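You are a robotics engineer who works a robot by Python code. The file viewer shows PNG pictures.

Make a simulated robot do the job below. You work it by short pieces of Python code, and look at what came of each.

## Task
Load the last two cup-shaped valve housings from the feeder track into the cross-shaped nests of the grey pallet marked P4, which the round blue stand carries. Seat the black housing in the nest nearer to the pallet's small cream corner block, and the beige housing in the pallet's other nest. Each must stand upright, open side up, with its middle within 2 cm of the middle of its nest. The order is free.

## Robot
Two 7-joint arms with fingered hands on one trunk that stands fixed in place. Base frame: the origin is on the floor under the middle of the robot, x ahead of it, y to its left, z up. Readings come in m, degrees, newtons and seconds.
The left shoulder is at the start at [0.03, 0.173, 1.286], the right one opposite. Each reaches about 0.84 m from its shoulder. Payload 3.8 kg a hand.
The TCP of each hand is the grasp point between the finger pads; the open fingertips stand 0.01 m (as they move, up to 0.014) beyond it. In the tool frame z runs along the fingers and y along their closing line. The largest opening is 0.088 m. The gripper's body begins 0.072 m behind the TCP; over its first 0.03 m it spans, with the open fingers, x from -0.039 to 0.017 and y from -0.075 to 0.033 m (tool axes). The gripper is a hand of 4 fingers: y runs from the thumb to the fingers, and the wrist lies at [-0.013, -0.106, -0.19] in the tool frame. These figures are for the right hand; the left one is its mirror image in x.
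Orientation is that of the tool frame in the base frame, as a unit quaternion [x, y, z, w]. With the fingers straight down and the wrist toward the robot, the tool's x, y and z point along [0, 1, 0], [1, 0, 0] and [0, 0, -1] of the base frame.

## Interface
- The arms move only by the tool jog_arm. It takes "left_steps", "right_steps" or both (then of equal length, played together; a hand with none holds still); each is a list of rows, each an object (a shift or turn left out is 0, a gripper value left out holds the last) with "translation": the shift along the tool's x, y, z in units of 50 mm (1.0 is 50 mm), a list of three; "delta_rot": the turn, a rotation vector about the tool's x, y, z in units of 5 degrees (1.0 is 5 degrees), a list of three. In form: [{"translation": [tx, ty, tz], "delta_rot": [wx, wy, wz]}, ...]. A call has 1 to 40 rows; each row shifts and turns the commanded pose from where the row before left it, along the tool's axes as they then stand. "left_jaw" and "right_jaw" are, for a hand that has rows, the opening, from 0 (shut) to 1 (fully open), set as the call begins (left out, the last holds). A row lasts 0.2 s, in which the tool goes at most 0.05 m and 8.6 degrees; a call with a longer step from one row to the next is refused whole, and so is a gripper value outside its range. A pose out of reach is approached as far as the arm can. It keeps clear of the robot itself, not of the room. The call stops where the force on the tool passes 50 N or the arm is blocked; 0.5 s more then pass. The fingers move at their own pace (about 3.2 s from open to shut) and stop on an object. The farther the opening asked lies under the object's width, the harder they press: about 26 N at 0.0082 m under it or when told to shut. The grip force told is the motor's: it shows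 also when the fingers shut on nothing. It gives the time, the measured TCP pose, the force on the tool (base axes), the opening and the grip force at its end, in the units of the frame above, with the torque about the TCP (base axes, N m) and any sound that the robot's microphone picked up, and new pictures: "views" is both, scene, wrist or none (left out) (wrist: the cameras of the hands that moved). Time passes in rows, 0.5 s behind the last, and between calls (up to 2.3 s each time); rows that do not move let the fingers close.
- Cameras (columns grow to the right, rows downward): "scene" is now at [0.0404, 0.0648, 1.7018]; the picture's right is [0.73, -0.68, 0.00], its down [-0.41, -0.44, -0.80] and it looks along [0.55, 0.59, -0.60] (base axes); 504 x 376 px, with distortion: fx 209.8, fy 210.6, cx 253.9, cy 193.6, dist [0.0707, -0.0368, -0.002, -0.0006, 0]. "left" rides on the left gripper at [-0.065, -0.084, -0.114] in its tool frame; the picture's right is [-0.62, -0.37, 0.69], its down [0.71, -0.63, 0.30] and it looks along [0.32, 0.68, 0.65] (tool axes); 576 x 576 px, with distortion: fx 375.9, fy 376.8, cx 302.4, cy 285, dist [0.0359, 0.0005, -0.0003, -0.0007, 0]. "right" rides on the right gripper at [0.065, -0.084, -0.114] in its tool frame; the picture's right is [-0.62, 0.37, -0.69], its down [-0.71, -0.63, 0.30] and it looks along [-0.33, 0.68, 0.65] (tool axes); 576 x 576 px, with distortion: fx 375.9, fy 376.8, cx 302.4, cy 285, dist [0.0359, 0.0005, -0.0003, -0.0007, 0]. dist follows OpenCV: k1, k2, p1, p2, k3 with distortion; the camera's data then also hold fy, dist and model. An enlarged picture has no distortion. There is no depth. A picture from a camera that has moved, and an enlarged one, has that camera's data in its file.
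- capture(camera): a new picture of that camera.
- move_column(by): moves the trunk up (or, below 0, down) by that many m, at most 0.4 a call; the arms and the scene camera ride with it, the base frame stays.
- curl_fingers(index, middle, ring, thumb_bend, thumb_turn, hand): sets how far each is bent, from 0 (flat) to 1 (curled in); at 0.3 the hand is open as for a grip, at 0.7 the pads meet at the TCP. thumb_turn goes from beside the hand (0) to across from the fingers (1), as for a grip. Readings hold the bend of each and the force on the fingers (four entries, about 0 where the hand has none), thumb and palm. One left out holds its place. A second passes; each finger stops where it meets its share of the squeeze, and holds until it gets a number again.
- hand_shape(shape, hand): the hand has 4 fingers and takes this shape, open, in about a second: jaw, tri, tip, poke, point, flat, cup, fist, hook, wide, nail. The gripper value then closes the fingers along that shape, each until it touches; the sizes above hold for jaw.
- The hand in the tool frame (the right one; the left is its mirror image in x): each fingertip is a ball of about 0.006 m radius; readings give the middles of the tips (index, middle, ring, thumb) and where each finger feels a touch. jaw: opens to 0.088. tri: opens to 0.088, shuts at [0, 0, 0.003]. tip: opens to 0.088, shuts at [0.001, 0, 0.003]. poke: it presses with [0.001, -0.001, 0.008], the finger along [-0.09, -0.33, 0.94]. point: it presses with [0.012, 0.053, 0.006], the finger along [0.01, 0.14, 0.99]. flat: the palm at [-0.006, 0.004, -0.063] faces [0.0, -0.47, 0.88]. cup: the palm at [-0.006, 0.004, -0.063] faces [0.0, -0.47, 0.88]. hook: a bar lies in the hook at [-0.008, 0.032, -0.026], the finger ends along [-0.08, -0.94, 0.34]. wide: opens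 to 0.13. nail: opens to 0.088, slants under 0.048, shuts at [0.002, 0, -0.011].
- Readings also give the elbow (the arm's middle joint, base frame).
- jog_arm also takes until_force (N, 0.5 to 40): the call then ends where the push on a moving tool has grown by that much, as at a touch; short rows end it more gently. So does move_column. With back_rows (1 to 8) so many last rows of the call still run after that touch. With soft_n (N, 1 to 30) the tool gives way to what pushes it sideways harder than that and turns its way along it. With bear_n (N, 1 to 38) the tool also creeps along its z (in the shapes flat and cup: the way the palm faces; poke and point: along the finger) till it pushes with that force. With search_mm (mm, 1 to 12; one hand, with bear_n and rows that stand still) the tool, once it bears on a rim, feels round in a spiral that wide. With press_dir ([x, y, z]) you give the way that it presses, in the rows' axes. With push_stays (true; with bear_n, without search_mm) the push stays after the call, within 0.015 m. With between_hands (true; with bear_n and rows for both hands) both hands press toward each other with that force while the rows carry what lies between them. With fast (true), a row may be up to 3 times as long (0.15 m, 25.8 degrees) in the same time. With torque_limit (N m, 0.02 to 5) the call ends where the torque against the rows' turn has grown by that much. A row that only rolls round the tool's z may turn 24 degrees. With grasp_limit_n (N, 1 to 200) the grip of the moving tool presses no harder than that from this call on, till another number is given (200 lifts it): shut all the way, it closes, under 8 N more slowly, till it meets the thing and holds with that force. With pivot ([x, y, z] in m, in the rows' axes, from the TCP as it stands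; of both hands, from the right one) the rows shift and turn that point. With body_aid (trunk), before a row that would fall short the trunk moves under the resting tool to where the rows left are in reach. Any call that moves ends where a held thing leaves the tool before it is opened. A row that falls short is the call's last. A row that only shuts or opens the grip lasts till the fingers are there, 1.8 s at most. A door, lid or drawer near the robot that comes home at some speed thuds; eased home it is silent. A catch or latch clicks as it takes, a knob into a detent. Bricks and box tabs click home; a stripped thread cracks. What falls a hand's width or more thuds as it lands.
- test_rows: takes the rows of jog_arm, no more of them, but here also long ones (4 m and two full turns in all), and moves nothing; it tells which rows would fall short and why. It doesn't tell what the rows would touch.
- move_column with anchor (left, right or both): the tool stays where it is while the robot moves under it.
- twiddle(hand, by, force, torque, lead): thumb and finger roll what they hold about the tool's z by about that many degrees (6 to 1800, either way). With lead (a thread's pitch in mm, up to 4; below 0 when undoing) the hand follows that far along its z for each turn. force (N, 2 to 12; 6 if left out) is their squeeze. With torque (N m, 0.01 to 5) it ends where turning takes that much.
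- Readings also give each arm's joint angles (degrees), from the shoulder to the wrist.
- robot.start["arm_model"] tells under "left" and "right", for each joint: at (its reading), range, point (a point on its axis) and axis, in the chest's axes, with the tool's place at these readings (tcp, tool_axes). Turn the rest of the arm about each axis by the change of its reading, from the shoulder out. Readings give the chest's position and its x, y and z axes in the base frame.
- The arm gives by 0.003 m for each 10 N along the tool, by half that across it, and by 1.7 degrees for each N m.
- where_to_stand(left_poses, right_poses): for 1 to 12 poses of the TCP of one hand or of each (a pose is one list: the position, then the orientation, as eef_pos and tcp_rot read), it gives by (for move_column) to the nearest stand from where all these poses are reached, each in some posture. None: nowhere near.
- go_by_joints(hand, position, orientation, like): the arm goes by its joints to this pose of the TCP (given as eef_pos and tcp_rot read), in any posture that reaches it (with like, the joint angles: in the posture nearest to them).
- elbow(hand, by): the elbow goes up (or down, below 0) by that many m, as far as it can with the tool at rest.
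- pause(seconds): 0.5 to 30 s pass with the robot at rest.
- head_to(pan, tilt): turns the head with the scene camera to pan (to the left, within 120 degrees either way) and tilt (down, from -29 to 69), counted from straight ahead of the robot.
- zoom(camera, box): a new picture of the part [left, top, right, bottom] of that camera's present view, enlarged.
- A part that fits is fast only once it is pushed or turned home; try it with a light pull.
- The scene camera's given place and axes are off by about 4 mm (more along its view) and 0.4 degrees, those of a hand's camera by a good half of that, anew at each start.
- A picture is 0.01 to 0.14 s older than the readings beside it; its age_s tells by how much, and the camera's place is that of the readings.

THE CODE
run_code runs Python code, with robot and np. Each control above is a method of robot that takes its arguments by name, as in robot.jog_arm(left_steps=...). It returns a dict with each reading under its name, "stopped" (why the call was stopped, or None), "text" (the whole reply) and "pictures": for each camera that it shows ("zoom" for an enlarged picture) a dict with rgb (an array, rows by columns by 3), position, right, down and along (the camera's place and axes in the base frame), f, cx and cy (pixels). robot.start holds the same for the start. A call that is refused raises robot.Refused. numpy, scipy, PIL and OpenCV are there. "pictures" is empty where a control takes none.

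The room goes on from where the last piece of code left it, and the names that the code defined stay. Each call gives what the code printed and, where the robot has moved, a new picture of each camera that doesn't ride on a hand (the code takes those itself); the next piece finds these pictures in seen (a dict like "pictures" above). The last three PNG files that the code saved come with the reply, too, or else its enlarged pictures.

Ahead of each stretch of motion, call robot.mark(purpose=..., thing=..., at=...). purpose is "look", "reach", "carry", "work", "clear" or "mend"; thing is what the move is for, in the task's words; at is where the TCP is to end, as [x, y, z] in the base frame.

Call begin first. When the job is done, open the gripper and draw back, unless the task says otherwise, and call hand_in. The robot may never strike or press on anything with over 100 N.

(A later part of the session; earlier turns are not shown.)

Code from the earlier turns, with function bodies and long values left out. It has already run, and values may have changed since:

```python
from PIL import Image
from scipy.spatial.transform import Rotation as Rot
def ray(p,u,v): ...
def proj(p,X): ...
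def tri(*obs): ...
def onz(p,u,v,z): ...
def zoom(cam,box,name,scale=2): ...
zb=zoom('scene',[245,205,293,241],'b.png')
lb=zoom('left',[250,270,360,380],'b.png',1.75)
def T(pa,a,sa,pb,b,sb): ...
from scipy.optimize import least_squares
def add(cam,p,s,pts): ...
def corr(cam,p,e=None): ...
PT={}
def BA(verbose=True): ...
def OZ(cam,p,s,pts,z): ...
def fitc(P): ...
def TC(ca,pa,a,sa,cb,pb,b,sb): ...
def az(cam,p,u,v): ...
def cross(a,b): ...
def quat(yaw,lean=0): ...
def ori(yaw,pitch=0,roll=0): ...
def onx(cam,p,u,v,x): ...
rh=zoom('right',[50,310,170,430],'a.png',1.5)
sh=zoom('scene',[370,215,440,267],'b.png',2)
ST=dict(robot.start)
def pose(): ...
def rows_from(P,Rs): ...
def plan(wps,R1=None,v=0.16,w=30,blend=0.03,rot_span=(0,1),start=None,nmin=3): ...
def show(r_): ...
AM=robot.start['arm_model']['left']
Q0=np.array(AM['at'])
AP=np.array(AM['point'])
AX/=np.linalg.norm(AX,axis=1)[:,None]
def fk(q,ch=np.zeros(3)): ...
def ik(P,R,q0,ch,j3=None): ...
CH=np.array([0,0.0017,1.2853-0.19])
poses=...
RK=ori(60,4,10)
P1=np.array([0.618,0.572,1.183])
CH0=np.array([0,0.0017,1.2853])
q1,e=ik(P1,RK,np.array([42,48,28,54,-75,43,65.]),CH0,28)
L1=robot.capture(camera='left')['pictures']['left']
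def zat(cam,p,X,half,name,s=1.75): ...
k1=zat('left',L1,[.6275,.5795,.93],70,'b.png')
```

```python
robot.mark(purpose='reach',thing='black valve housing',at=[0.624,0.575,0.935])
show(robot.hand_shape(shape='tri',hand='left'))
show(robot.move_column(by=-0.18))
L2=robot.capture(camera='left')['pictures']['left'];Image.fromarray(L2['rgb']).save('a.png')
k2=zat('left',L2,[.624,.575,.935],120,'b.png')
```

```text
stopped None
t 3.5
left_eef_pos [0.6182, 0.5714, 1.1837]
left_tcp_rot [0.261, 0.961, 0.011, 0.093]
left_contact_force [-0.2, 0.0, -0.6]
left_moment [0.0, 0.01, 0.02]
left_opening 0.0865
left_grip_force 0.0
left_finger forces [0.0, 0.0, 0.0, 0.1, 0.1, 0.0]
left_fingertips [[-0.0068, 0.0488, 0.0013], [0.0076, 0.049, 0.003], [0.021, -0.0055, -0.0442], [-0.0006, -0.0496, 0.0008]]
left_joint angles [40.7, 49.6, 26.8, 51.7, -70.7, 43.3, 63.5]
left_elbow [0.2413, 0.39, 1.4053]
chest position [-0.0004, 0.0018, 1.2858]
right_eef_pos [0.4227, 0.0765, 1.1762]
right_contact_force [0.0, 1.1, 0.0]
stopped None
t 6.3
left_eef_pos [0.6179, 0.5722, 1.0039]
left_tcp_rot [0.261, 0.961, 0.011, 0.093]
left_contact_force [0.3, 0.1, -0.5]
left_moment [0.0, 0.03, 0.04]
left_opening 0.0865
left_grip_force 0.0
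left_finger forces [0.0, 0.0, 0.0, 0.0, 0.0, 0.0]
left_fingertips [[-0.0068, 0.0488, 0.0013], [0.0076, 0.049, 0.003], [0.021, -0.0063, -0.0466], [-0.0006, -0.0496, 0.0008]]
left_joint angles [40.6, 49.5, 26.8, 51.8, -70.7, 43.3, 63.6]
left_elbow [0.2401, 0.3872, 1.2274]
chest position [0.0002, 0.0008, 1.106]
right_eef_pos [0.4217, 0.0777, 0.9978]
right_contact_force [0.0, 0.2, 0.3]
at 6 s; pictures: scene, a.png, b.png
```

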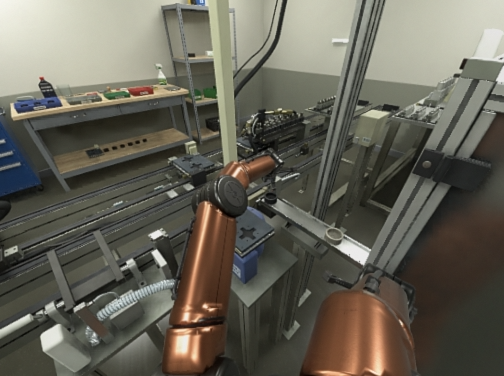

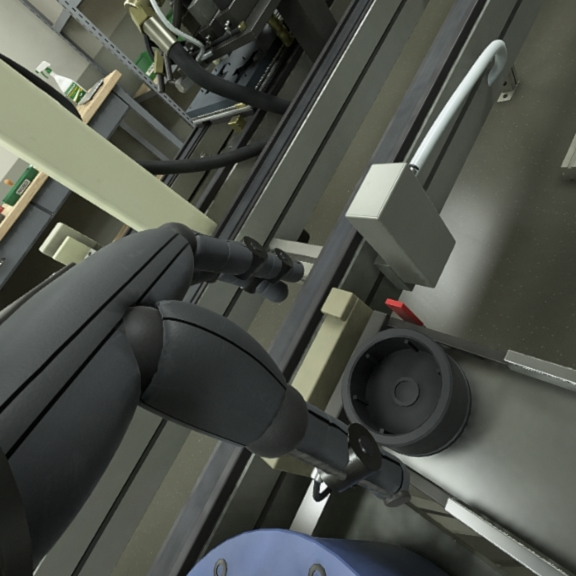

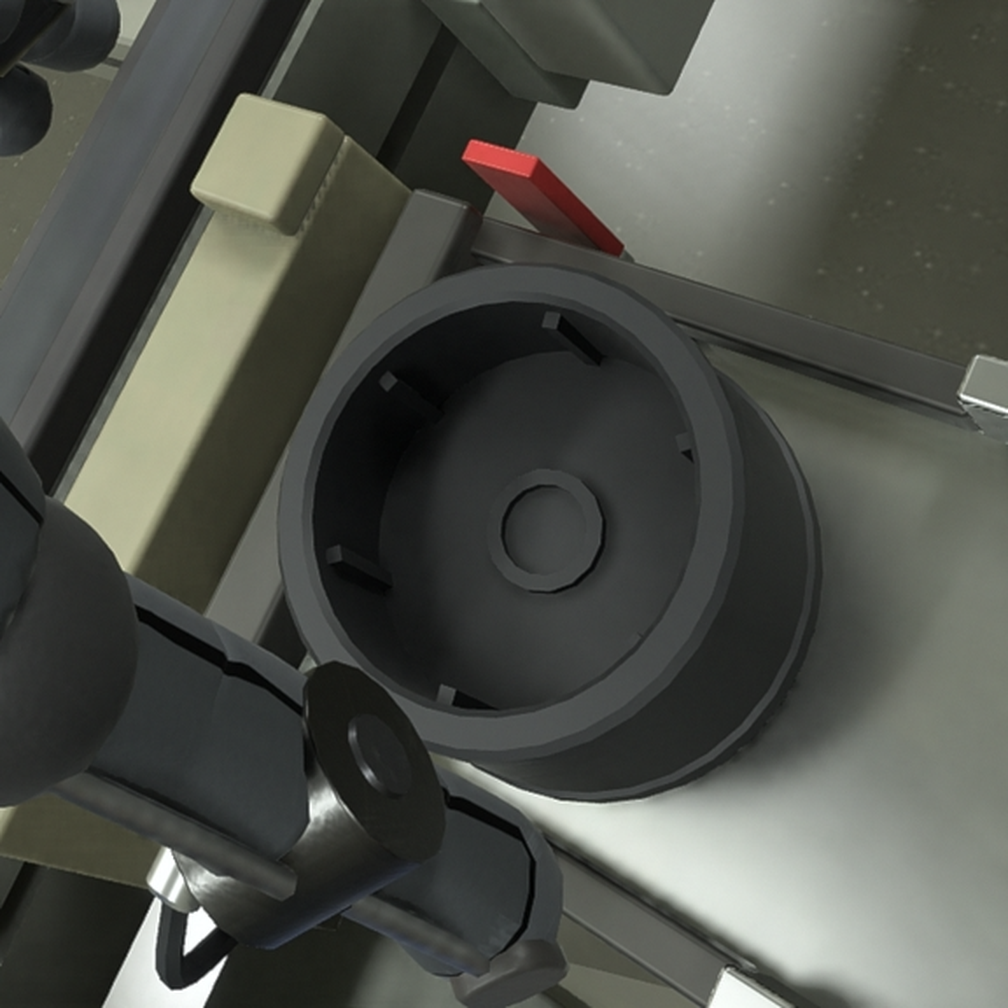

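```python
add('left',k2,1.75,dict(kring=(546,529),krib1=(388,382),krib2=(551,320),krib3=(685,442),krib4=(335,554),krib5=(447,695)))
add('left',k1,1.75,dict(krib4=(298,597),krib5=(464,773)))
BA(False)
for n in ['kring','krib1','krib2','krib3','gring','railN','a1']: print(n,PT[n].round(4))
print('A',np.mean([PT['a%d'%i] for i in range(1,9)],0).round(4),'B',np.mean([PT['b%d'%i] for i in range(1,9)],0).round(4))
for z_ in (0.94,0.943,0.946):
    print(z_,fitc(OZ('left',k2,1.75,[(276,540),(295,430),(372,325),(470,270),(560,266),(660,314),(735,430),(742,520),(715,620),(630,720),(500,762),(305,640)],z_)),fitc(OZ('left',k1,1.75,[(224,510),(255,390),(330,316),(470,271),(610,300),(740,402),(810,580),(775,735),(680,815),(560,843),(400,808),(270,680)],z_)))
for z_ in (0.911,0.914,0.917): print(z_,fitc(OZ('left',k2,1.75,[(795,455),(821,540),(812,630),(770,715),(700,775),(610,802)],z_)))
print('endwall',TC('left',lb,(250,478),1.75,'left',k2,(416,190),1.75),TC('left',k1,(390,155),1.75,'left',k2,(470,205),1.75))
print('rail',TC('left',lb,(739,431),1.75,'left',k2,(724,967),1.75),TC('left',lb,(547,121),1.75,'left',k2,(975,355),1.75))
for o_ in [(60,4,8),(60,3,7),(58,3,5),(55,3,4),(55,4,2),(55,2,5)]:
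    rows=plan([[0.624,0.575,0.935]],ori(*o_))
    print(o_,len(rows),robot.test_rows(left_steps=rows)['text'])
```

```text
rms 0.4186513019354653 [('scene', 'cN', np.float64(1.3)), ('scene', 'screwR', np.float64(1.1)), ('scene', 'b2', np.float64(1.0)), ('scene', 'b6', np.float64(1.0)), ('scene', 'railN', np.float64(0.8))]
scene [-0.8  0.3  8.1] [ 0.16  0.21 -0.19]
left [-0.4 -0.6 -0.8] [ 0.06  0.06 -0.27]
right [1.1 2.  2.2] [-0.09  0.14 -0.09]
kring [0.6259 0.5747 0.9228]
krib1 [0.6338 0.5977 0.9361]
krib2 [0.6498 0.5792 0.936 ]
krib3 [0.6413 0.5562 0.936 ]
gring [0.6268 0.2586 0.9256]
railN [0.5893 0.5345 0.923 ]
a1 [0.424  0.4585 0.9513]
A [0.3886 0.4668 0.9513] B [0.3921 0.5687 0.9513]
0.94 (array([0.6254, 0.5742]), np.float64(0.0309)) (array([0.6259, 0.5746]), np.float64(0.0309))
0.943 (array([0.6251, 0.5724]), np.float64(0.0304)) (array([0.6258, 0.5738]), np.float64(0.0306))
0.946 (array([0.6249, 0.5707]), np.float64(0.0299)) (array([0.6257, 0.5729]), np.float64(0.0304))
0.911 (array([0.6258, 0.5751]), np.float64(0.0314))
0.914 (array([0.6256, 0.5735]), np.float64(0.031))
0.917 (array([0.6253, 0.5721]), np.float64(0.0306))
endwall (array([0.6654, 0.6192, 0.9206]), [0.0002, 0.0002]) (array([0.6654, 0.6086, 0.9214]), [0.0001, 0.0001])
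rail (array([0.5913, 0.5343, 0.9239]), [0.0001, 0.0001]) (array([0.6657, 0.5349, 0.9233]), [0.0001, 0.0001])
(60, 4, 8) 5 every row is in reach
left fingertips at the last pose, as now bent (base frame): [[0.655, 0.614, 0.937], [0.643, 0.622, 0.934], [0.596, 0.581, 0.976], [0.599, 0.532, 0.93]]
(60, 3, 7) 5 every row is in reach
left fingertips at the last pose, as now bent (base frame): [[0.655, 0.614, 0.936], [0.643, 0.622, 0.933], [0.597, 0.581, 0.977], [0.599, 0.532, 0.931]]
(58, 3, 5) 5 every row is in reach
left fingertips at the last pose, as now bent (base frame): [[0.656, 0.613, 0.935], [0.645, 0.621, 0.933], [0.599, 0.581, 0.978], [0.598, 0.533, 0.93]]
(55, 3, 4) 5 every row is in reach
left fingertips at the last pose, as now bent (base frame): [[0.658, 0.611, 0.935], [0.647, 0.62, 0.933], [0.6, 0.582, 0.978], [0.596, 0.534, 0.93]]
(55, 4, 2) 5 every row is in reach
left fingertips at the last pose, as now bent (base frame): [[0.658, 0.611, 0.936], [0.647, 0.62, 0.934], [0.6, 0.58, 0.979], [0.596, 0.534, 0.93]]
(55, 2, 5) 5 every row is in reach
left fingertips at the last pose, as now bent (base frame): [[0.658, 0.611, 0.935], [0.647, 0.62, 0.932], [0.599, 0.583, 0.978], [0.596, 0.534, 0.931]]
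at 6 s; pictures: scene
```

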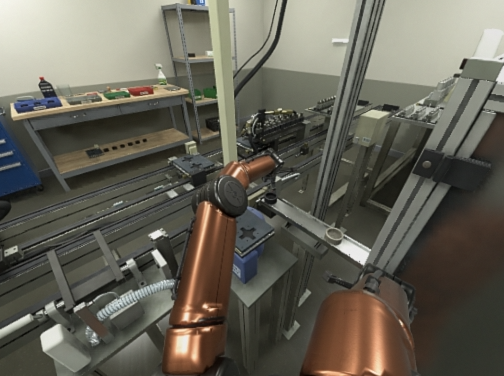

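```python
RK=ori(60,3,6)
PK=np.array([0.6252,0.5748,0.935])
robot.mark(purpose='reach',thing='black valve housing',at=PK.tolist())
r_=show(robot.jog_arm(left_steps=plan([PK+[0,0,0.03],PK],RK,v=0.08,rot_span=(0,.7)),left_jaw=0.9,views='wrist'))
L3=r_['pictures']['left'];Image.fromarray(L3['rgb']).save('a.png')
k3=zat('left',L3,[.6257,.5748,.93],150,'b.png')
p_,R_=pose();print((p_+R_.apply(ST['left_fingertips'])).round(4))
```

```text
stopped None
t 8.1
left_eef_pos [0.6244, 0.5758, 0.9505]
left_tcp_rot [0.257, 0.964, 0.003, 0.062]
left_contact_force [3.5, 5.1, 23.0]
left_moment [-0.99, 0.59, 0.02]
left_opening 0.082
left_grip_force 0.0
left_finger forces [0.1, 0.0, 0.0, 0.0, 22.9, 0.1]
left_fingertips [[-0.0071, 0.0454, 0.0041], [0.0076, 0.0459, 0.003], [0.021, -0.0063, -0.0466], [-0.0003, -0.0487, 0.0023]]
left_joint angles [38.8, 58.2, 24.6, 42.7, -70.2, 44.6, 60.0]
left_elbow [0.2663, 0.3808, 1.1826]
chest position [-0.0014, -0.0008, 1.1066]
right_eef_pos [0.4205, 0.0757, 0.9979]
right_contact_force [0.2, -0.4, -0.1]
* left_touch [None, None, None, [0.0007, -0.0526, 0.0045]]
* left joints allow a turn about the tool's z of [50.0, -20.0]
[[0.6535 0.6116 0.949 ]
 [0.641  0.6193 0.9484]
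 [0.5976 0.582  0.994 ]
 [0.6008 0.5333 0.9464]]
at 8 s; pictures: scene, a.png, b.png
```

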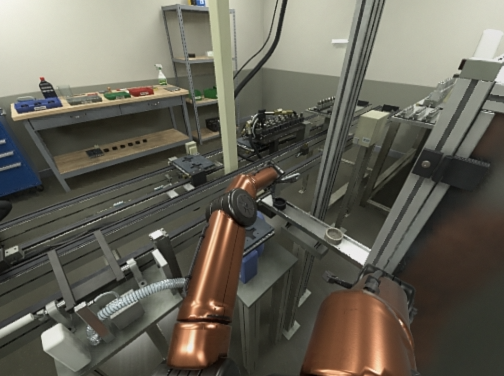

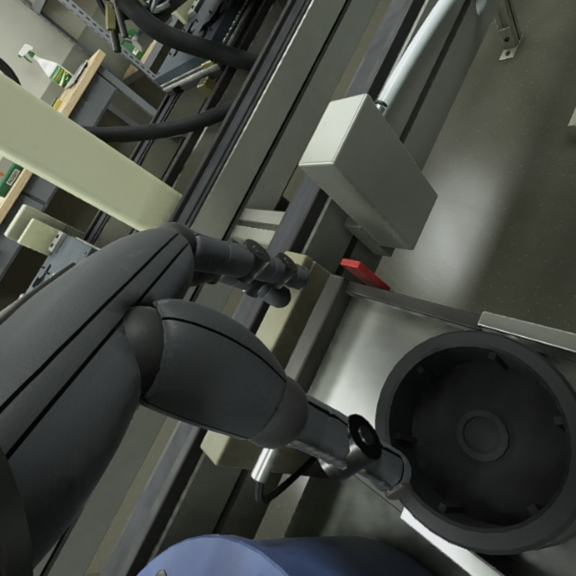

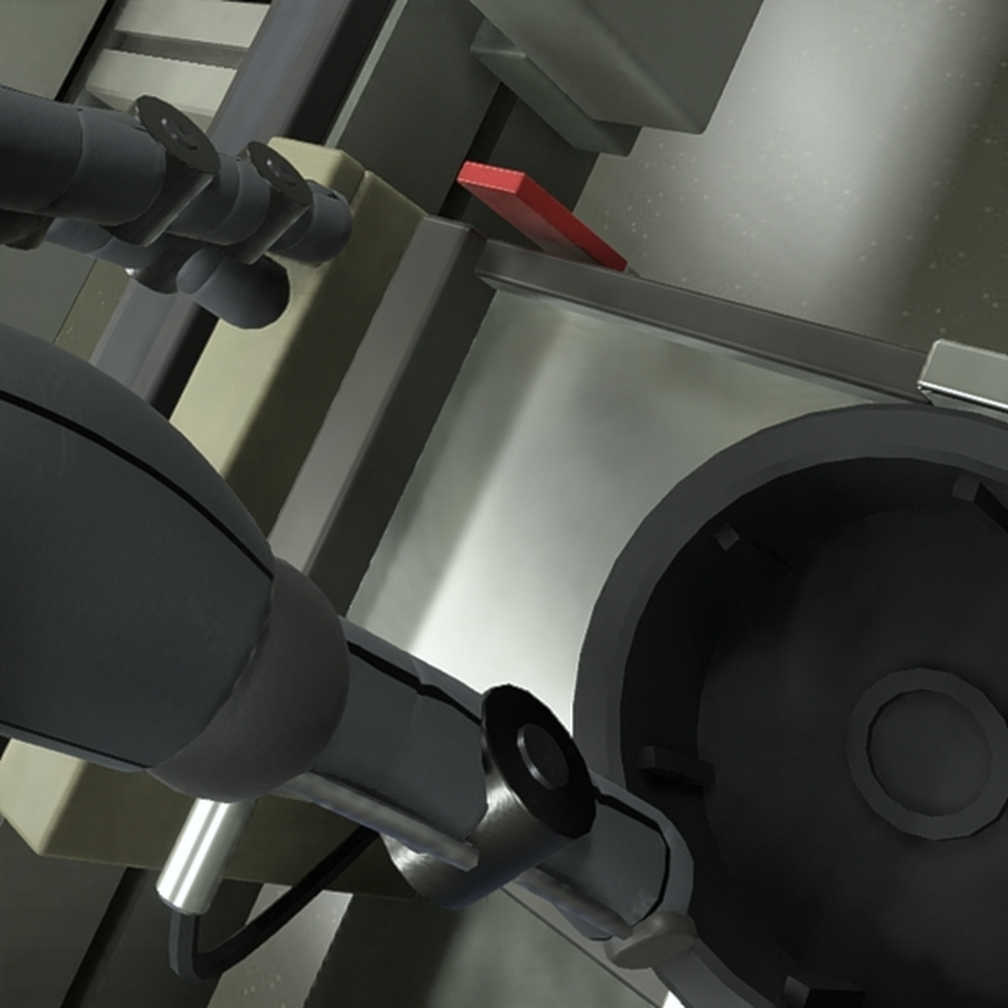

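```python
L3b=robot.capture(camera='left')['pictures']['left']
k3=zoom('left',[336,320,576,560],'a.png',1.75)
S3=robot.capture(camera='scene')['pictures']['scene']
s3=zoom('scene',[250,170,360,252],'b.png',2)
print(OZ('left',L3,1,[(483,435)],0.9228),fitc(OZ('left',L3,1,[(376,420),(400,360),(470,332),(550,360),(520,553),(440,534)],0.939)))
print(r_['text'])
print(proj(corr('scene',s3),[[.6268,.2586,.941]])*2)
```

```text
[[0.6218 0.5204 0.9228]] (array([0.6218, 0.5206]), np.float64(0.0314))
t: 8.1
left_eef_pos: [0.6244, 0.5758, 0.9505]
left_tcp_rot: [0.257, 0.964, 0.003, 0.062]
left_contact_force: [3.5, 5.1, 23.0]
left_moment: [-0.99, 0.59, 0.02]
left_opening: 0.082
left_grip_force: 0.0
left_shape: tri
left_bend: [0.34, 0.34, 0.95, 0.32, 0.97]
left_finger forces: [0.1, 0.0, 0.0, 0.0, 22.9, 0.1]
left_fingertips: [[-0.0071, 0.0454, 0.0041], [0.0076, 0.0459, 0.003], [0.021, -0.0063, -0.0466], [-0.0003, -0.0487, 0.0023]]
left_touch: [-, -, -, [0.0007, -0.0526, 0.0045]]
left_joint angles: [38.8, 58.2, 24.6, 42.7, -70.2, 44.6, 60.0]
left_elbow: [0.2663, 0.3808, 1.1826]
right_eef_pos: [0.4205, 0.0757, 0.9979]
right_tcp_rot: [0.708, 0.706, 0.001, 0.0]
right_contact_force: [0.2, -0.4, -0.1]
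right_moment: [0.0, -0.01, 0.01]
right_opening: 0.0878
right_grip_force: 0.1
right_shape: jaw
right_bend: [0.3, 0.3, 0.3, 0.3, 0.97]
right_finger forces: [0.0, 0.1, 0.0, 0.0, 0.1, 0.0]
right_fingertips: [[0.0045, 0.0493, 0.0023], [-0.009, 0.0501, 0.0027], [-0.0231, 0.05, 0.0], [-0.0003, -0.0493, 0.0011]]
right_joint angles: [-88.6, 57.5, -62.8, 118.0, 40.2, 14.4, 4.2]
right_elbow: [0.0675, 0.0337, 1.354]
left joints allow a turn about the tool's z of: [50.0, -20.0]
trunk travel left (down, up): [-0.113, 0.477]
chest position: [-0.0014, -0.0008, 1.1066]
chest axes: [[1.0, 0.0001, 0.0013], [-0.0001, 1.0, 0.0009], [-0.0013, -0.0009, 1.0]]
head pan, tilt: [47.0, 36.6]
[[776.49296892 583.63344938]]
at 8 s; pictures: a.png, b.png
```

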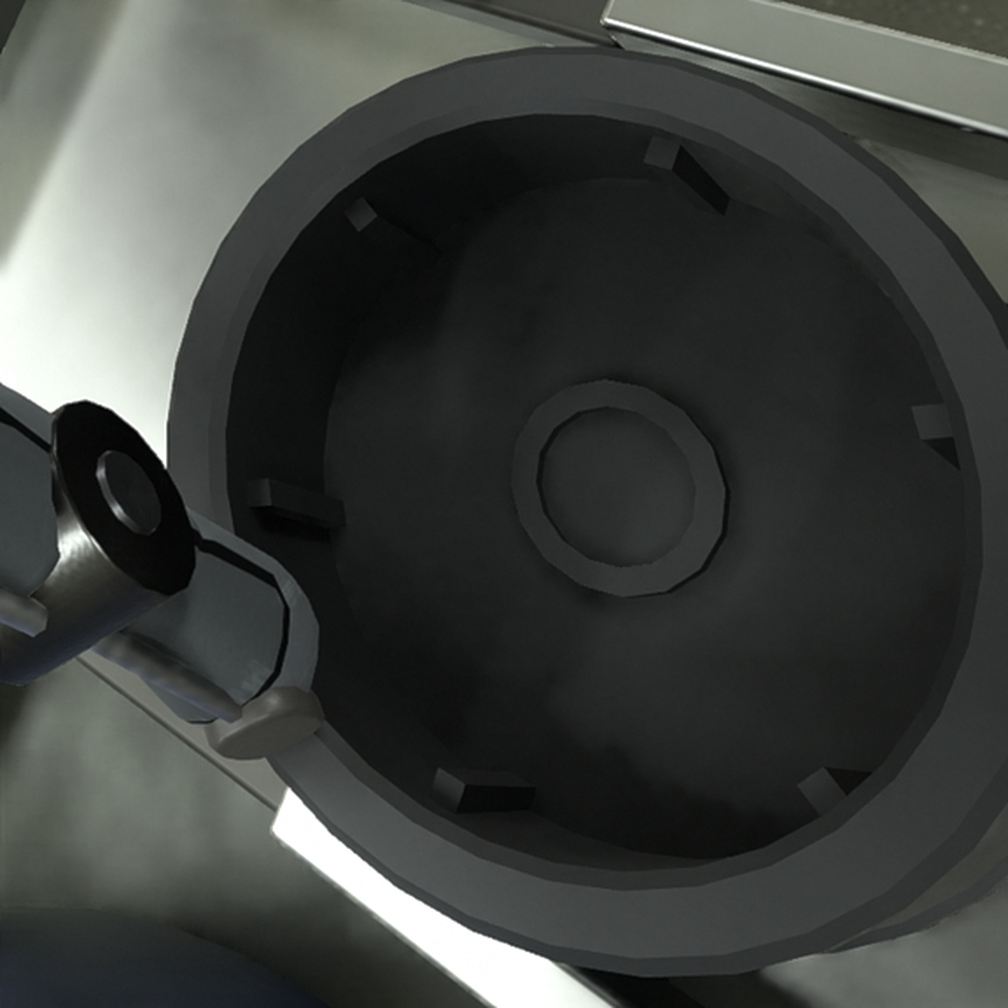

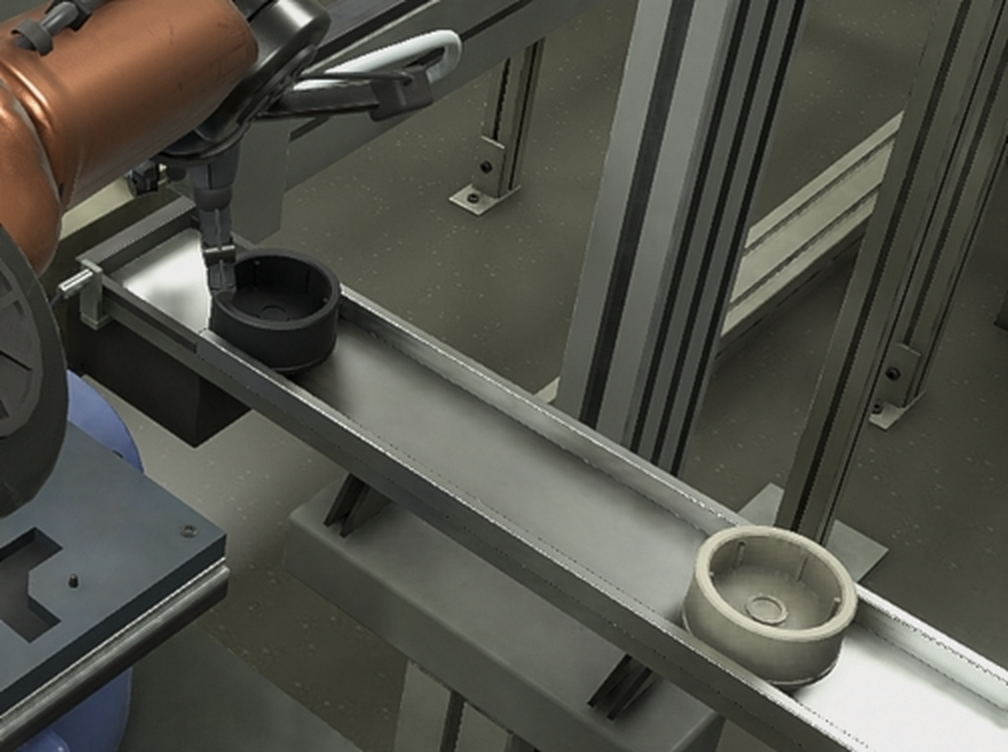

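```python
RK2=ori(65,0,0)
rows=plan([PK+[0,0,0.045],[0.622,0.5205,0.975]],RK2,v=0.09,blend=0.02,rot_span=(.3,1),start=(PK,RK))
print(robot.test_rows(left_steps=rows)['text'])
robot.mark(purpose='mend',thing='black valve housing',at=[0.622,0.5205,0.975])
r_=show(robot.jog_arm(left_steps=rows,views='wrist'))
L4=r_['pictures']['left'];Image.fromarray(L4['rgb']).save('a.png')
k4=zat('left',L4,[.622,.5205,.93],120,'b.png')
p_,R_=pose();print((p_+R_.apply(ST['left_fingertips'])).round(4))
print(proj(corr('left',k4),[.622,.5205,.9228])*1.75)
```

```text
every row is in reach
left fingertips at the last pose, as now bent (base frame): [[0.647, 0.558, 0.97], [0.635, 0.565, 0.971], [0.6, 0.524, 1.02], [0.602, 0.476, 0.972]]
stopped None
t 10.2
left_eef_pos [0.6215, 0.5193, 0.9744]
left_tcp_rot [0.215, 0.977, 0.001, 0.0]
left_contact_force [0.7, -0.3, -0.2]
left_moment [0.04, 0.0, 0.02]
left_opening 0.0801
left_grip_force 0.1
left_finger forces [0.0, 0.0, 0.0, 0.0, 0.0, 0.0]
left_fingertips [[-0.0071, 0.0454, 0.0041], [0.0076, 0.0459, 0.003], [0.021, -0.0063, -0.0466], [0.0, -0.0459, 0.0029]]
left_joint angles [30.9, 54.5, 21.8, 47.9, -73.5, 57.7, 69.4]
left_elbow [0.2762, 0.3558, 1.2103]
chest position [0.0006, 0.0005, 1.1058]
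right_eef_pos [0.4229, 0.0775, 0.9969]
right_contact_force [0.5, 0.3, 0.7]
* left joints allow a turn about the tool's z of [70.0, -20.0]
[[0.647  0.5575 0.9704]
 [0.6339 0.5642 0.9715]
 [0.5998 0.5223 1.021 ]
 [0.6022 0.4776 0.9714]]
[[544.12217139 519.66674091]]
at 10 s; pictures: scene, a.png, b.png
```

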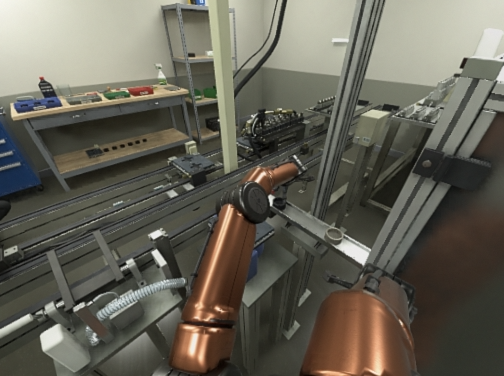

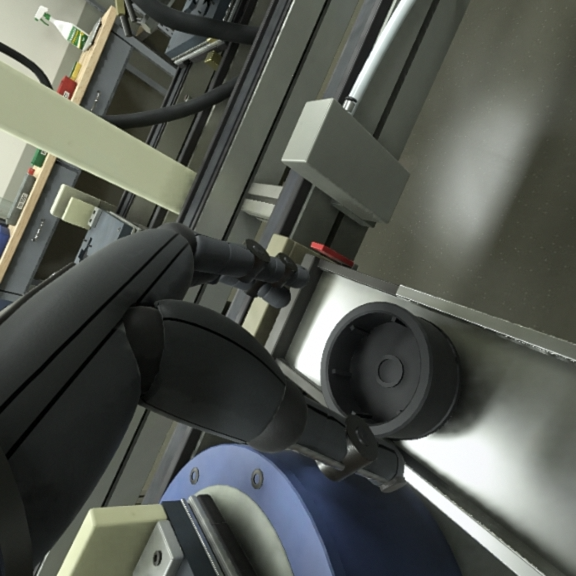

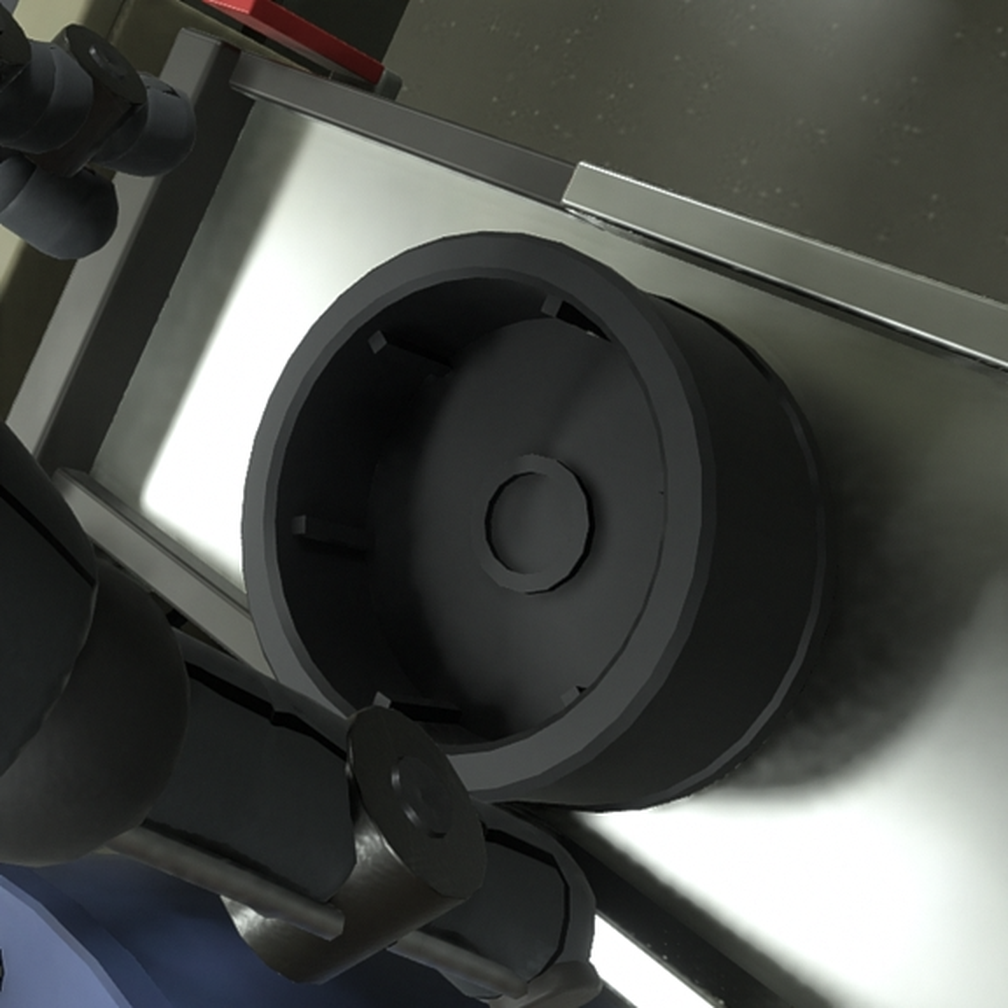

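```python
c=OZ('left',k4,1.75,[(537,523)],0.9228)[0];print(c)
PK2=np.array([c[0],c[1],0.9325])
robot.mark(purpose='reach',thing='black valve housing',at=PK2.tolist())
r_=show(robot.jog_arm(left_steps=plan([PK2],v=0.08),until_force=5,views='wrist'))
L5=r_['pictures']['left'];Image.fromarray(L5['rgb']).save('a.png')
k5=zat('left',L5,[c[0],c[1],.93],150,'b.png')
print(proj(corr('left',k5),c)*1.75)
```

```text
[0.6213 0.5213 0.9228]
stopped None
t 12.7
left_eef_pos [0.6218, 0.5226, 0.9311]
left_tcp_rot [0.215, 0.977, 0.001, 0.001]
left_contact_force [0.0, -0.5, -0.3]
left_moment [-0.02, -0.01, -0.02]
left_opening 0.0801
left_grip_force 0.1
left_finger forces [0.0, 0.1, 0.1, 0.0, 0.0, 0.0]
left_fingertips [[-0.0071, 0.0454, 0.0041], [0.0076, 0.0459, 0.003], [0.021, -0.0063, -0.0466], [0.0, -0.0459, 0.0029]]
left_joint angles [31.5, 58.0, 19.6, 48.1, -74.7, 53.9, 72.3]
left_elbow [0.2871, 0.3544, 1.1911]
chest position [0.0005, 0.0006, 1.1058]
right_eef_pos [0.4229, 0.0776, 0.9967]
right_contact_force [0.1, 0.1, 0.0]
* left joints allow a turn about the tool's z of [70.0, -20.0]
[[544.36474392 519.63051639]]
at 13 s; pictures: scene, a.png, b.png
```

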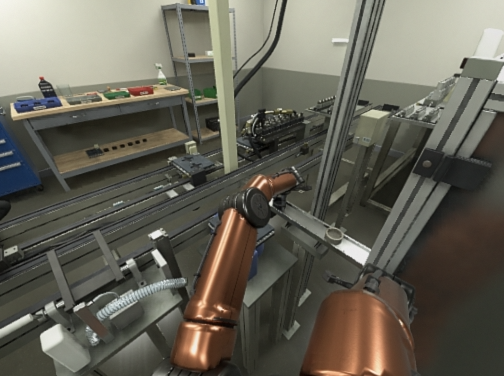

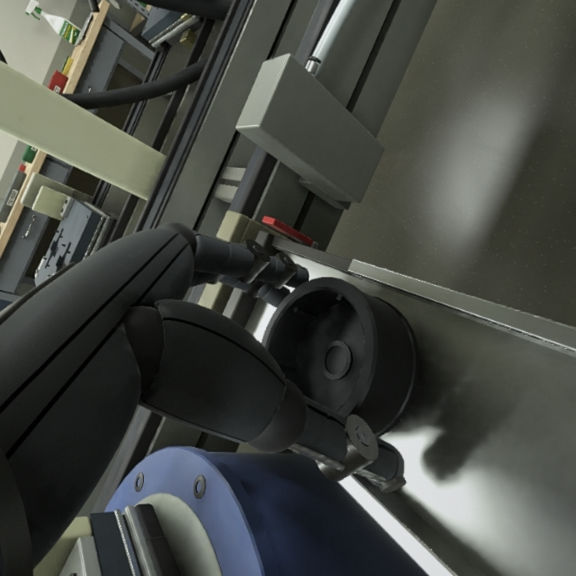

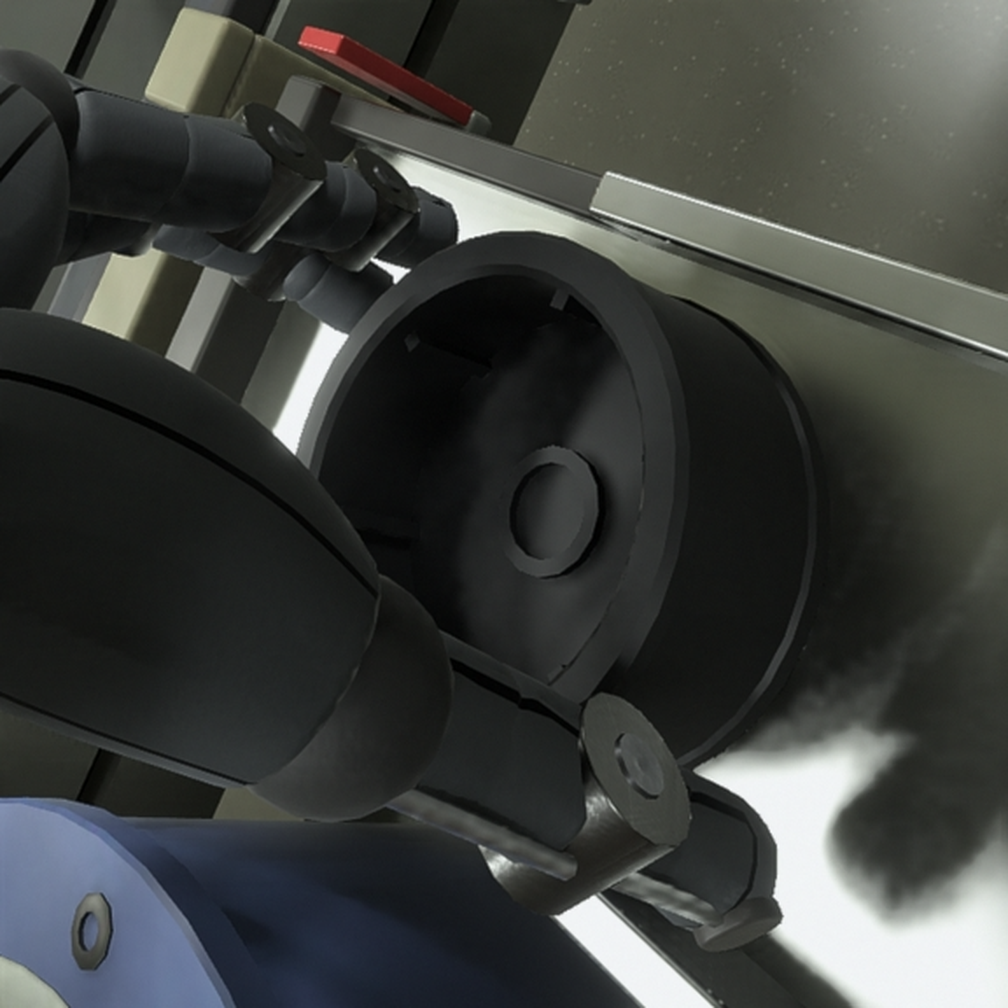

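```python
r_=show(robot.jog_arm(left_steps=[{}],left_jaw=0.0,grasp_limit_n=12,views='wrist'))
L6=r_['pictures']['left']
k6=zoom('left',[200,230,460,490],'b.png',1.75)
P6,R6=pose()
```

```text
stopped None
t 15.0
left_eef_pos [0.6218, 0.5227, 0.931]
left_tcp_rot [0.215, 0.977, 0.001, 0.0]
left_contact_force [-0.1, 0.1, -0.6]
left_moment [0.01, -0.03, 0.0]
left_opening 0.0552
left_grip_force 12.2
left_finger forces [5.1, 5.0, 0.1, 0.0, 10.0, 0.0]
left_fingertips [[-0.0067, 0.033, 0.0039], [0.0076, 0.0308, 0.0036], [0.0213, -0.0056, -0.0511], [0.0003, -0.0355, 0.0032]]
left_joint angles [31.5, 58.0, 19.6, 48.1, -74.7, 53.9, 72.3]
left_elbow [0.2871, 0.3544, 1.1911]
chest position [0.0005, 0.0006, 1.1058]
right_eef_pos [0.4229, 0.0776, 0.9967]
right_contact_force [-0.2, 0.0, 0.3]
* left_mean force [0.07, 0.18, -0.21]
* left_touch [[-0.0073, 0.0277, 0.0044], [0.0058, 0.0284, 0.0027], None, [-0.0006, -0.0318, 0.0033]]
* right_mean force [0.01, 0.08, 0.09]
* left joints allow a turn about the tool's z of [70.0, -20.0]
at 15 s; pictures: scene, b.png
```

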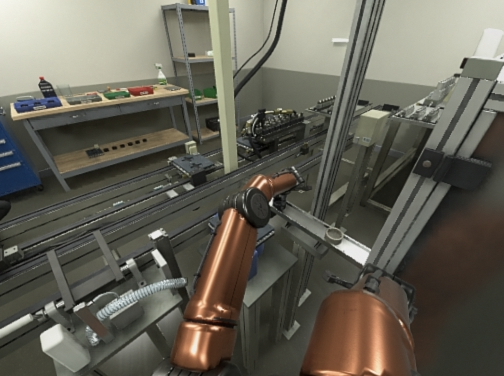

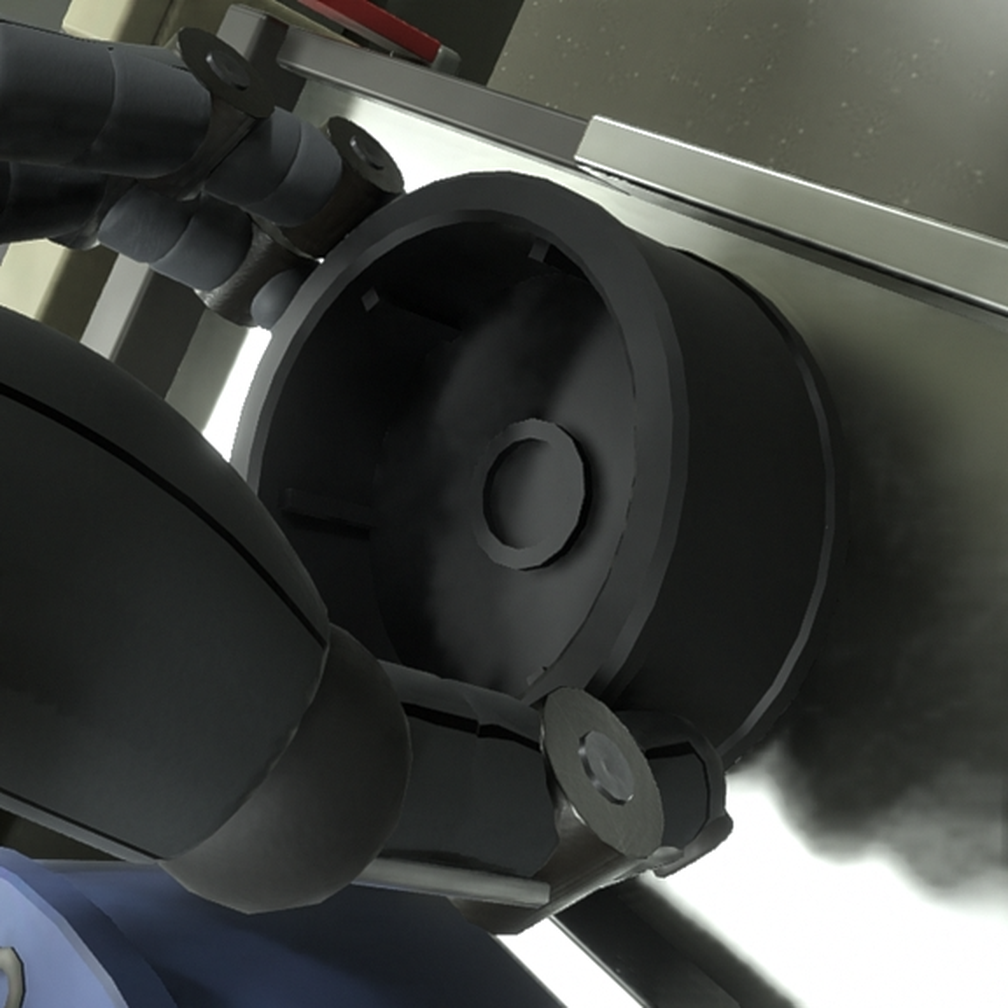

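```python
c6=OZ('left',k6,1.75,[(529,494)],0.9228)[0];print(c6,R6.inv().apply(c6-P6))
RB=ori(70)
rows=plan([[P6[0],P6[1],1.02],[0.43,0.54,1.02],[0.3925,0.570,1.0]],RB,v=0.16,blend=0.05,rot_span=(.2,1))
t=robot.test_rows(left_steps=rows)['text'];print(t)
if t.startswith('every'):
    robot.mark(purpose='carry',thing='black valve housing',at=[0.3925,0.570,0.971])
    r_=show(robot.jog_arm(left_steps=rows,views='wrist'))
    L7=r_['pictures']['left'];Image.fromarray(L7['rgb']).save('a.png')
    k7=zoom('left',[200,230,460,490],'b.png',1.75)
    n7=zoom('left',[276,276,576,576],'c.png',1.75)
```

```text
[0.6238 0.522  0.9228] [-0.00211262  0.00018824  0.00819948]
every row is in reach
left fingertips at the last pose, as now bent (base frame): [[0.41, 0.598, 0.997], [0.397, 0.602, 0.998], [0.371, 0.572, 1.052], [0.38, 0.538, 0.998]]
stopped None
t 17.9
left_eef_pos [0.3932, 0.5721, 0.9996]
left_tcp_rot [0.172, 0.985, -0.002, 0.001]
left_contact_force [1.0, -0.1, -1.0]
left_moment [0.03, -0.03, 0.01]
left_opening 0.0552
left_grip_force 12.0
left_finger forces [5.1, 5.0, 0.1, 0.0, 10.1, 0.0]
left_fingertips [[-0.0067, 0.033, 0.0039], [0.0076, 0.0308, 0.0036], [0.0209, -0.0044, -0.0547], [0.0003, -0.0355, 0.0032]]
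left_joint angles [50.9, 17.6, 14.5, 102.1, -76.3, 35.0, 85.5]
left_elbow [0.1208, 0.3684, 1.3545]
chest position [-0.0001, 0.0006, 1.1074]
right_eef_pos [0.4229, 0.0776, 0.9967]
right_contact_force [0.3, -0.9, -0.2]
* left_touch [[-0.007, 0.0281, 0.0045], [0.0052, 0.0277, 0.0035], None, [-0.0008, -0.0315, 0.0034]]
* left joints allow a turn about the tool's z of [20.0, -110.0]
at 18 s; pictures: scene, a.png, b.png, c.png
```

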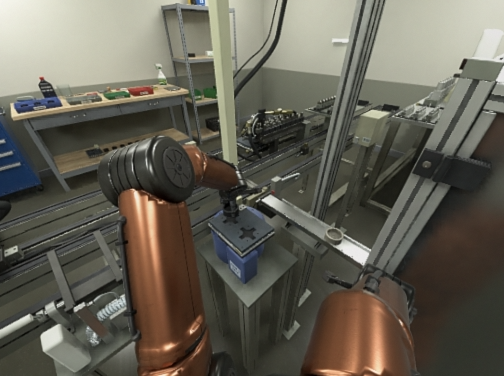

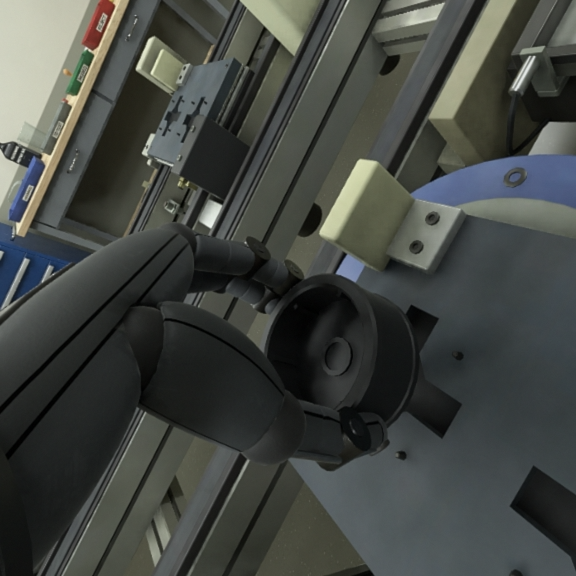

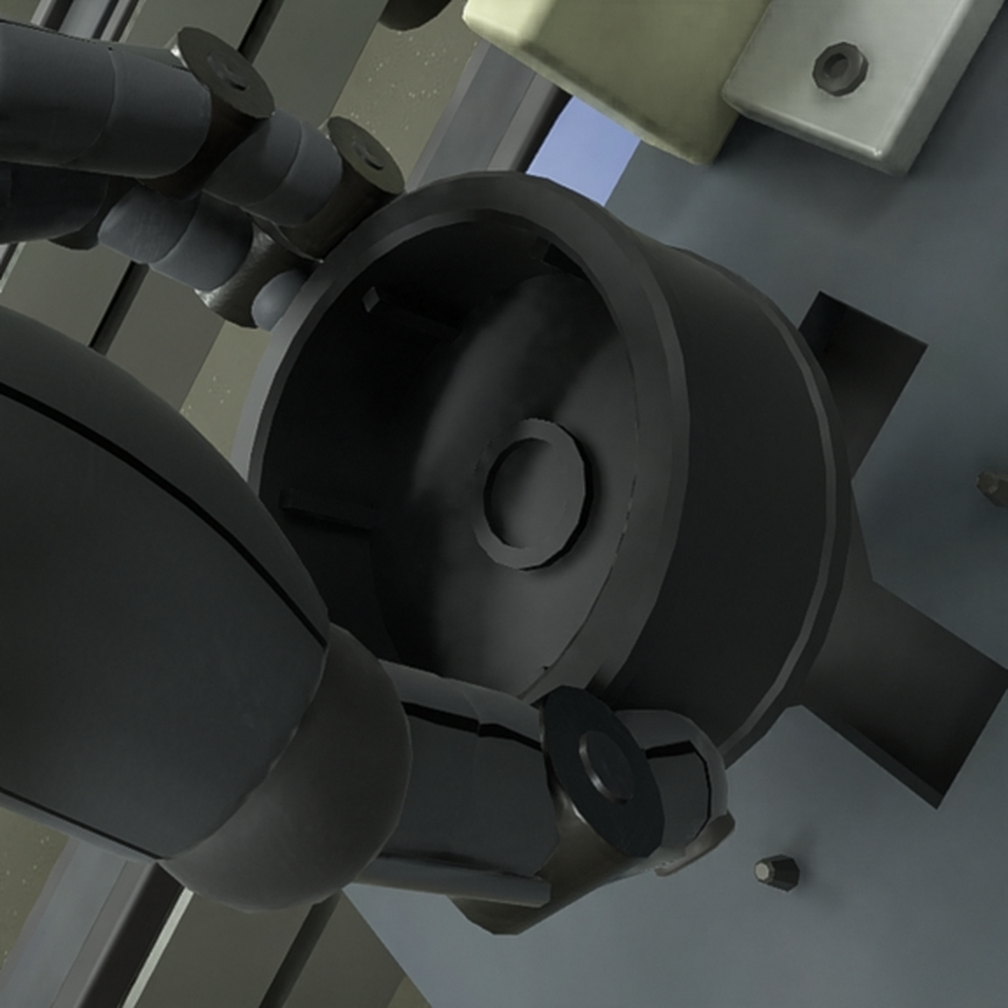

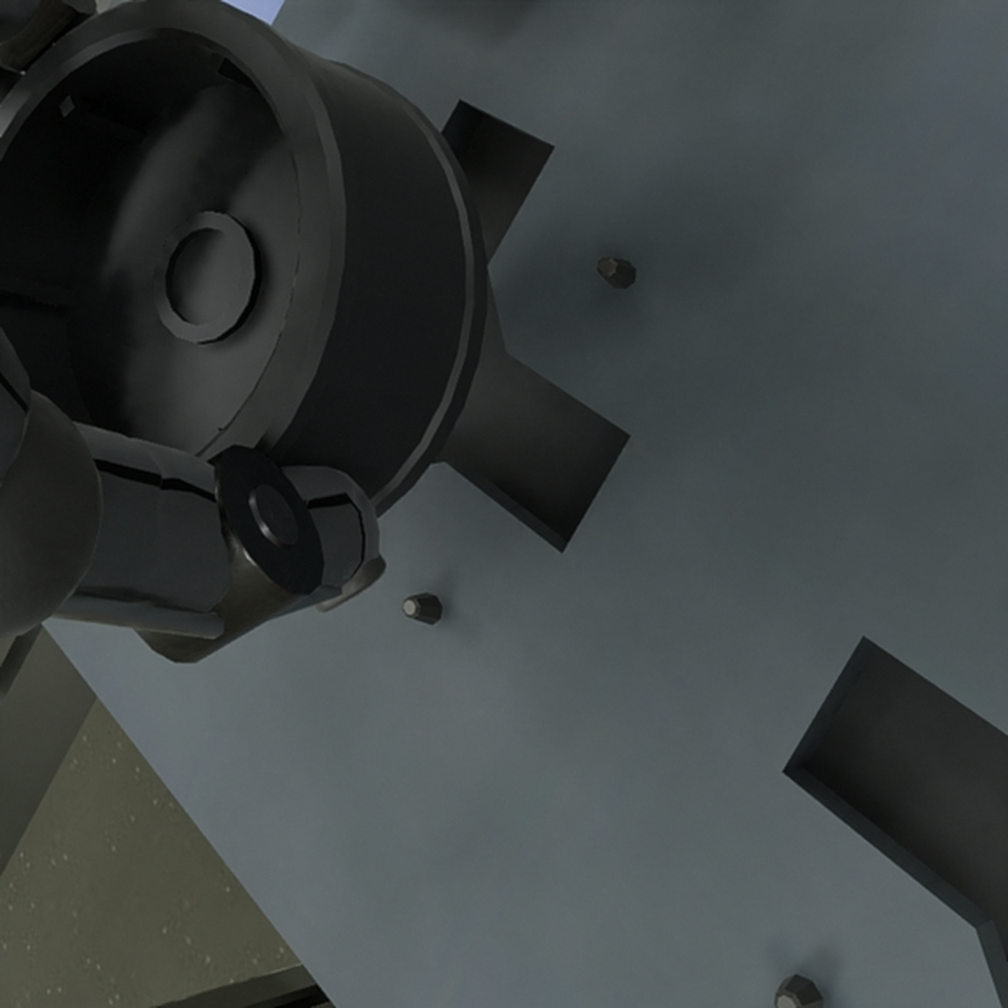

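```python
print(OZ('left',n7,1.75,[(460,99),(555,147),(631,435),(563,553),(864,635),(782,771)],0.9513)-np.array([PT[n] for n in['b8','b1','b2','b3','a7','a6']]))
add('left',n7,1.75,dict(b8=(460,99),b1=(555,147),b2=(631,435),b3=(563,553),a7=(864,635),a6=(782,771)))
add('left',lb,1.75,dict(rc=(547,121)));add('left',k2,1.75,dict(rc=(975,355)));add('left',k4,1.75,dict(rc=(581,162),k2ring=(537,523),k2r1=(377,342),k2r2=(551,306)));add('left',k5,1.75,dict(rc=(607,172),k2ring=(550,511),k2r1=(412,343),k2r2=(560,298)))
BA(False)
NA=np.mean([PT['a%d'%i] for i in range(1,9)],0);NB=np.mean([PT['b%d'%i] for i in range(1,9)],0)
print('A',NA.round(4),'B',NB.round(4),[ (n,PT[n].round(4)) for n in['k2ring','kring','gring','rc']])
rim7=[(231,465),(270,332),(325,257),(430,186),(500,171),(590,195),(655,275),(689,410),(680,550),(640,655)]
bot7=[(800,335),(835,410),(852,510),(835,610),(790,705),(740,755)]
P7,R7=pose()
for z_ in (1.004,1.007,1.010): print('rim',z_,fitc(OZ('left',k7,1.75,rim7,z_)))
for z_ in (0.977,0.980,0.983): print('bot',z_,fitc(OZ('left',k7,1.75,bot7,z_)))
print('ring',OZ('left',k7,1.75,[(529,494)],PT['k2ring'][2]+P7[2]-P6[2]))
s7=zoom('scene',[205,195,277,249],'a.png',2)
```

```text
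[[ 2.43821983e-03  3.54898249e-03 -2.79719536e-05]
 [ 2.11459300e-03  1.85416668e-03 -2.79719536e-05]
 [ 1.80549627e-03  2.62141862e-03 -1.39203310e-05]
 [ 1.14232988e-03  2.30209485e-03 -2.79719536e-05]
 [ 1.78760777e-03  2.39887078e-03 -2.53961686e-05]
 [ 1.13519757e-03  2.43471989e-03 -2.84451693e-05]]
rms 2.3753404076427844 [('left', 'k2r2', np.float64(15.4)), ('left', 'rc', np.float64(12.1)), ('left', 'k2r1', np.float64(9.1)), ('left', 'k2ring', np.float64(9.0)), ('left', 'rc', np.float64(2.7))]
scene [-4.4 -1.4  8.7] [0.05 0.39 0.13]
left [-2.3  2.4 -1.6] [ 0.29  0.35 -0.02]
right [0.1 3.3 0.7] [-0.11  0.03 -0.1 ]
A [0.3867 0.4686 0.9518] B [0.3911 0.5705 0.9518] [('k2ring', array([0.6192, 0.5231, 0.9205])), ('kring', array([0.623 , 0.5736, 0.9244])), ('gring', array([0.6229, 0.2587, 0.9265])), ('rc', array([0.662 , 0.5335, 0.9256]))]
rim 1.004 (array([0.3906, 0.5766]), np.float64(0.0332))
rim 1.007 (array([0.3914, 0.5738]), np.float64(0.0324))
rim 1.01 (array([0.3922, 0.571 ]), np.float64(0.0315))
bot 0.977 (array([0.3915, 0.5743]), np.float64(0.0321))
bot 0.98 (array([0.3923, 0.572 ]), np.float64(0.0313))
bot 0.983 (array([0.393 , 0.5696]), np.float64(0.0305))
ring [[0.3914 0.5747 0.9891]]
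at 18 s; pictures: a.png
```

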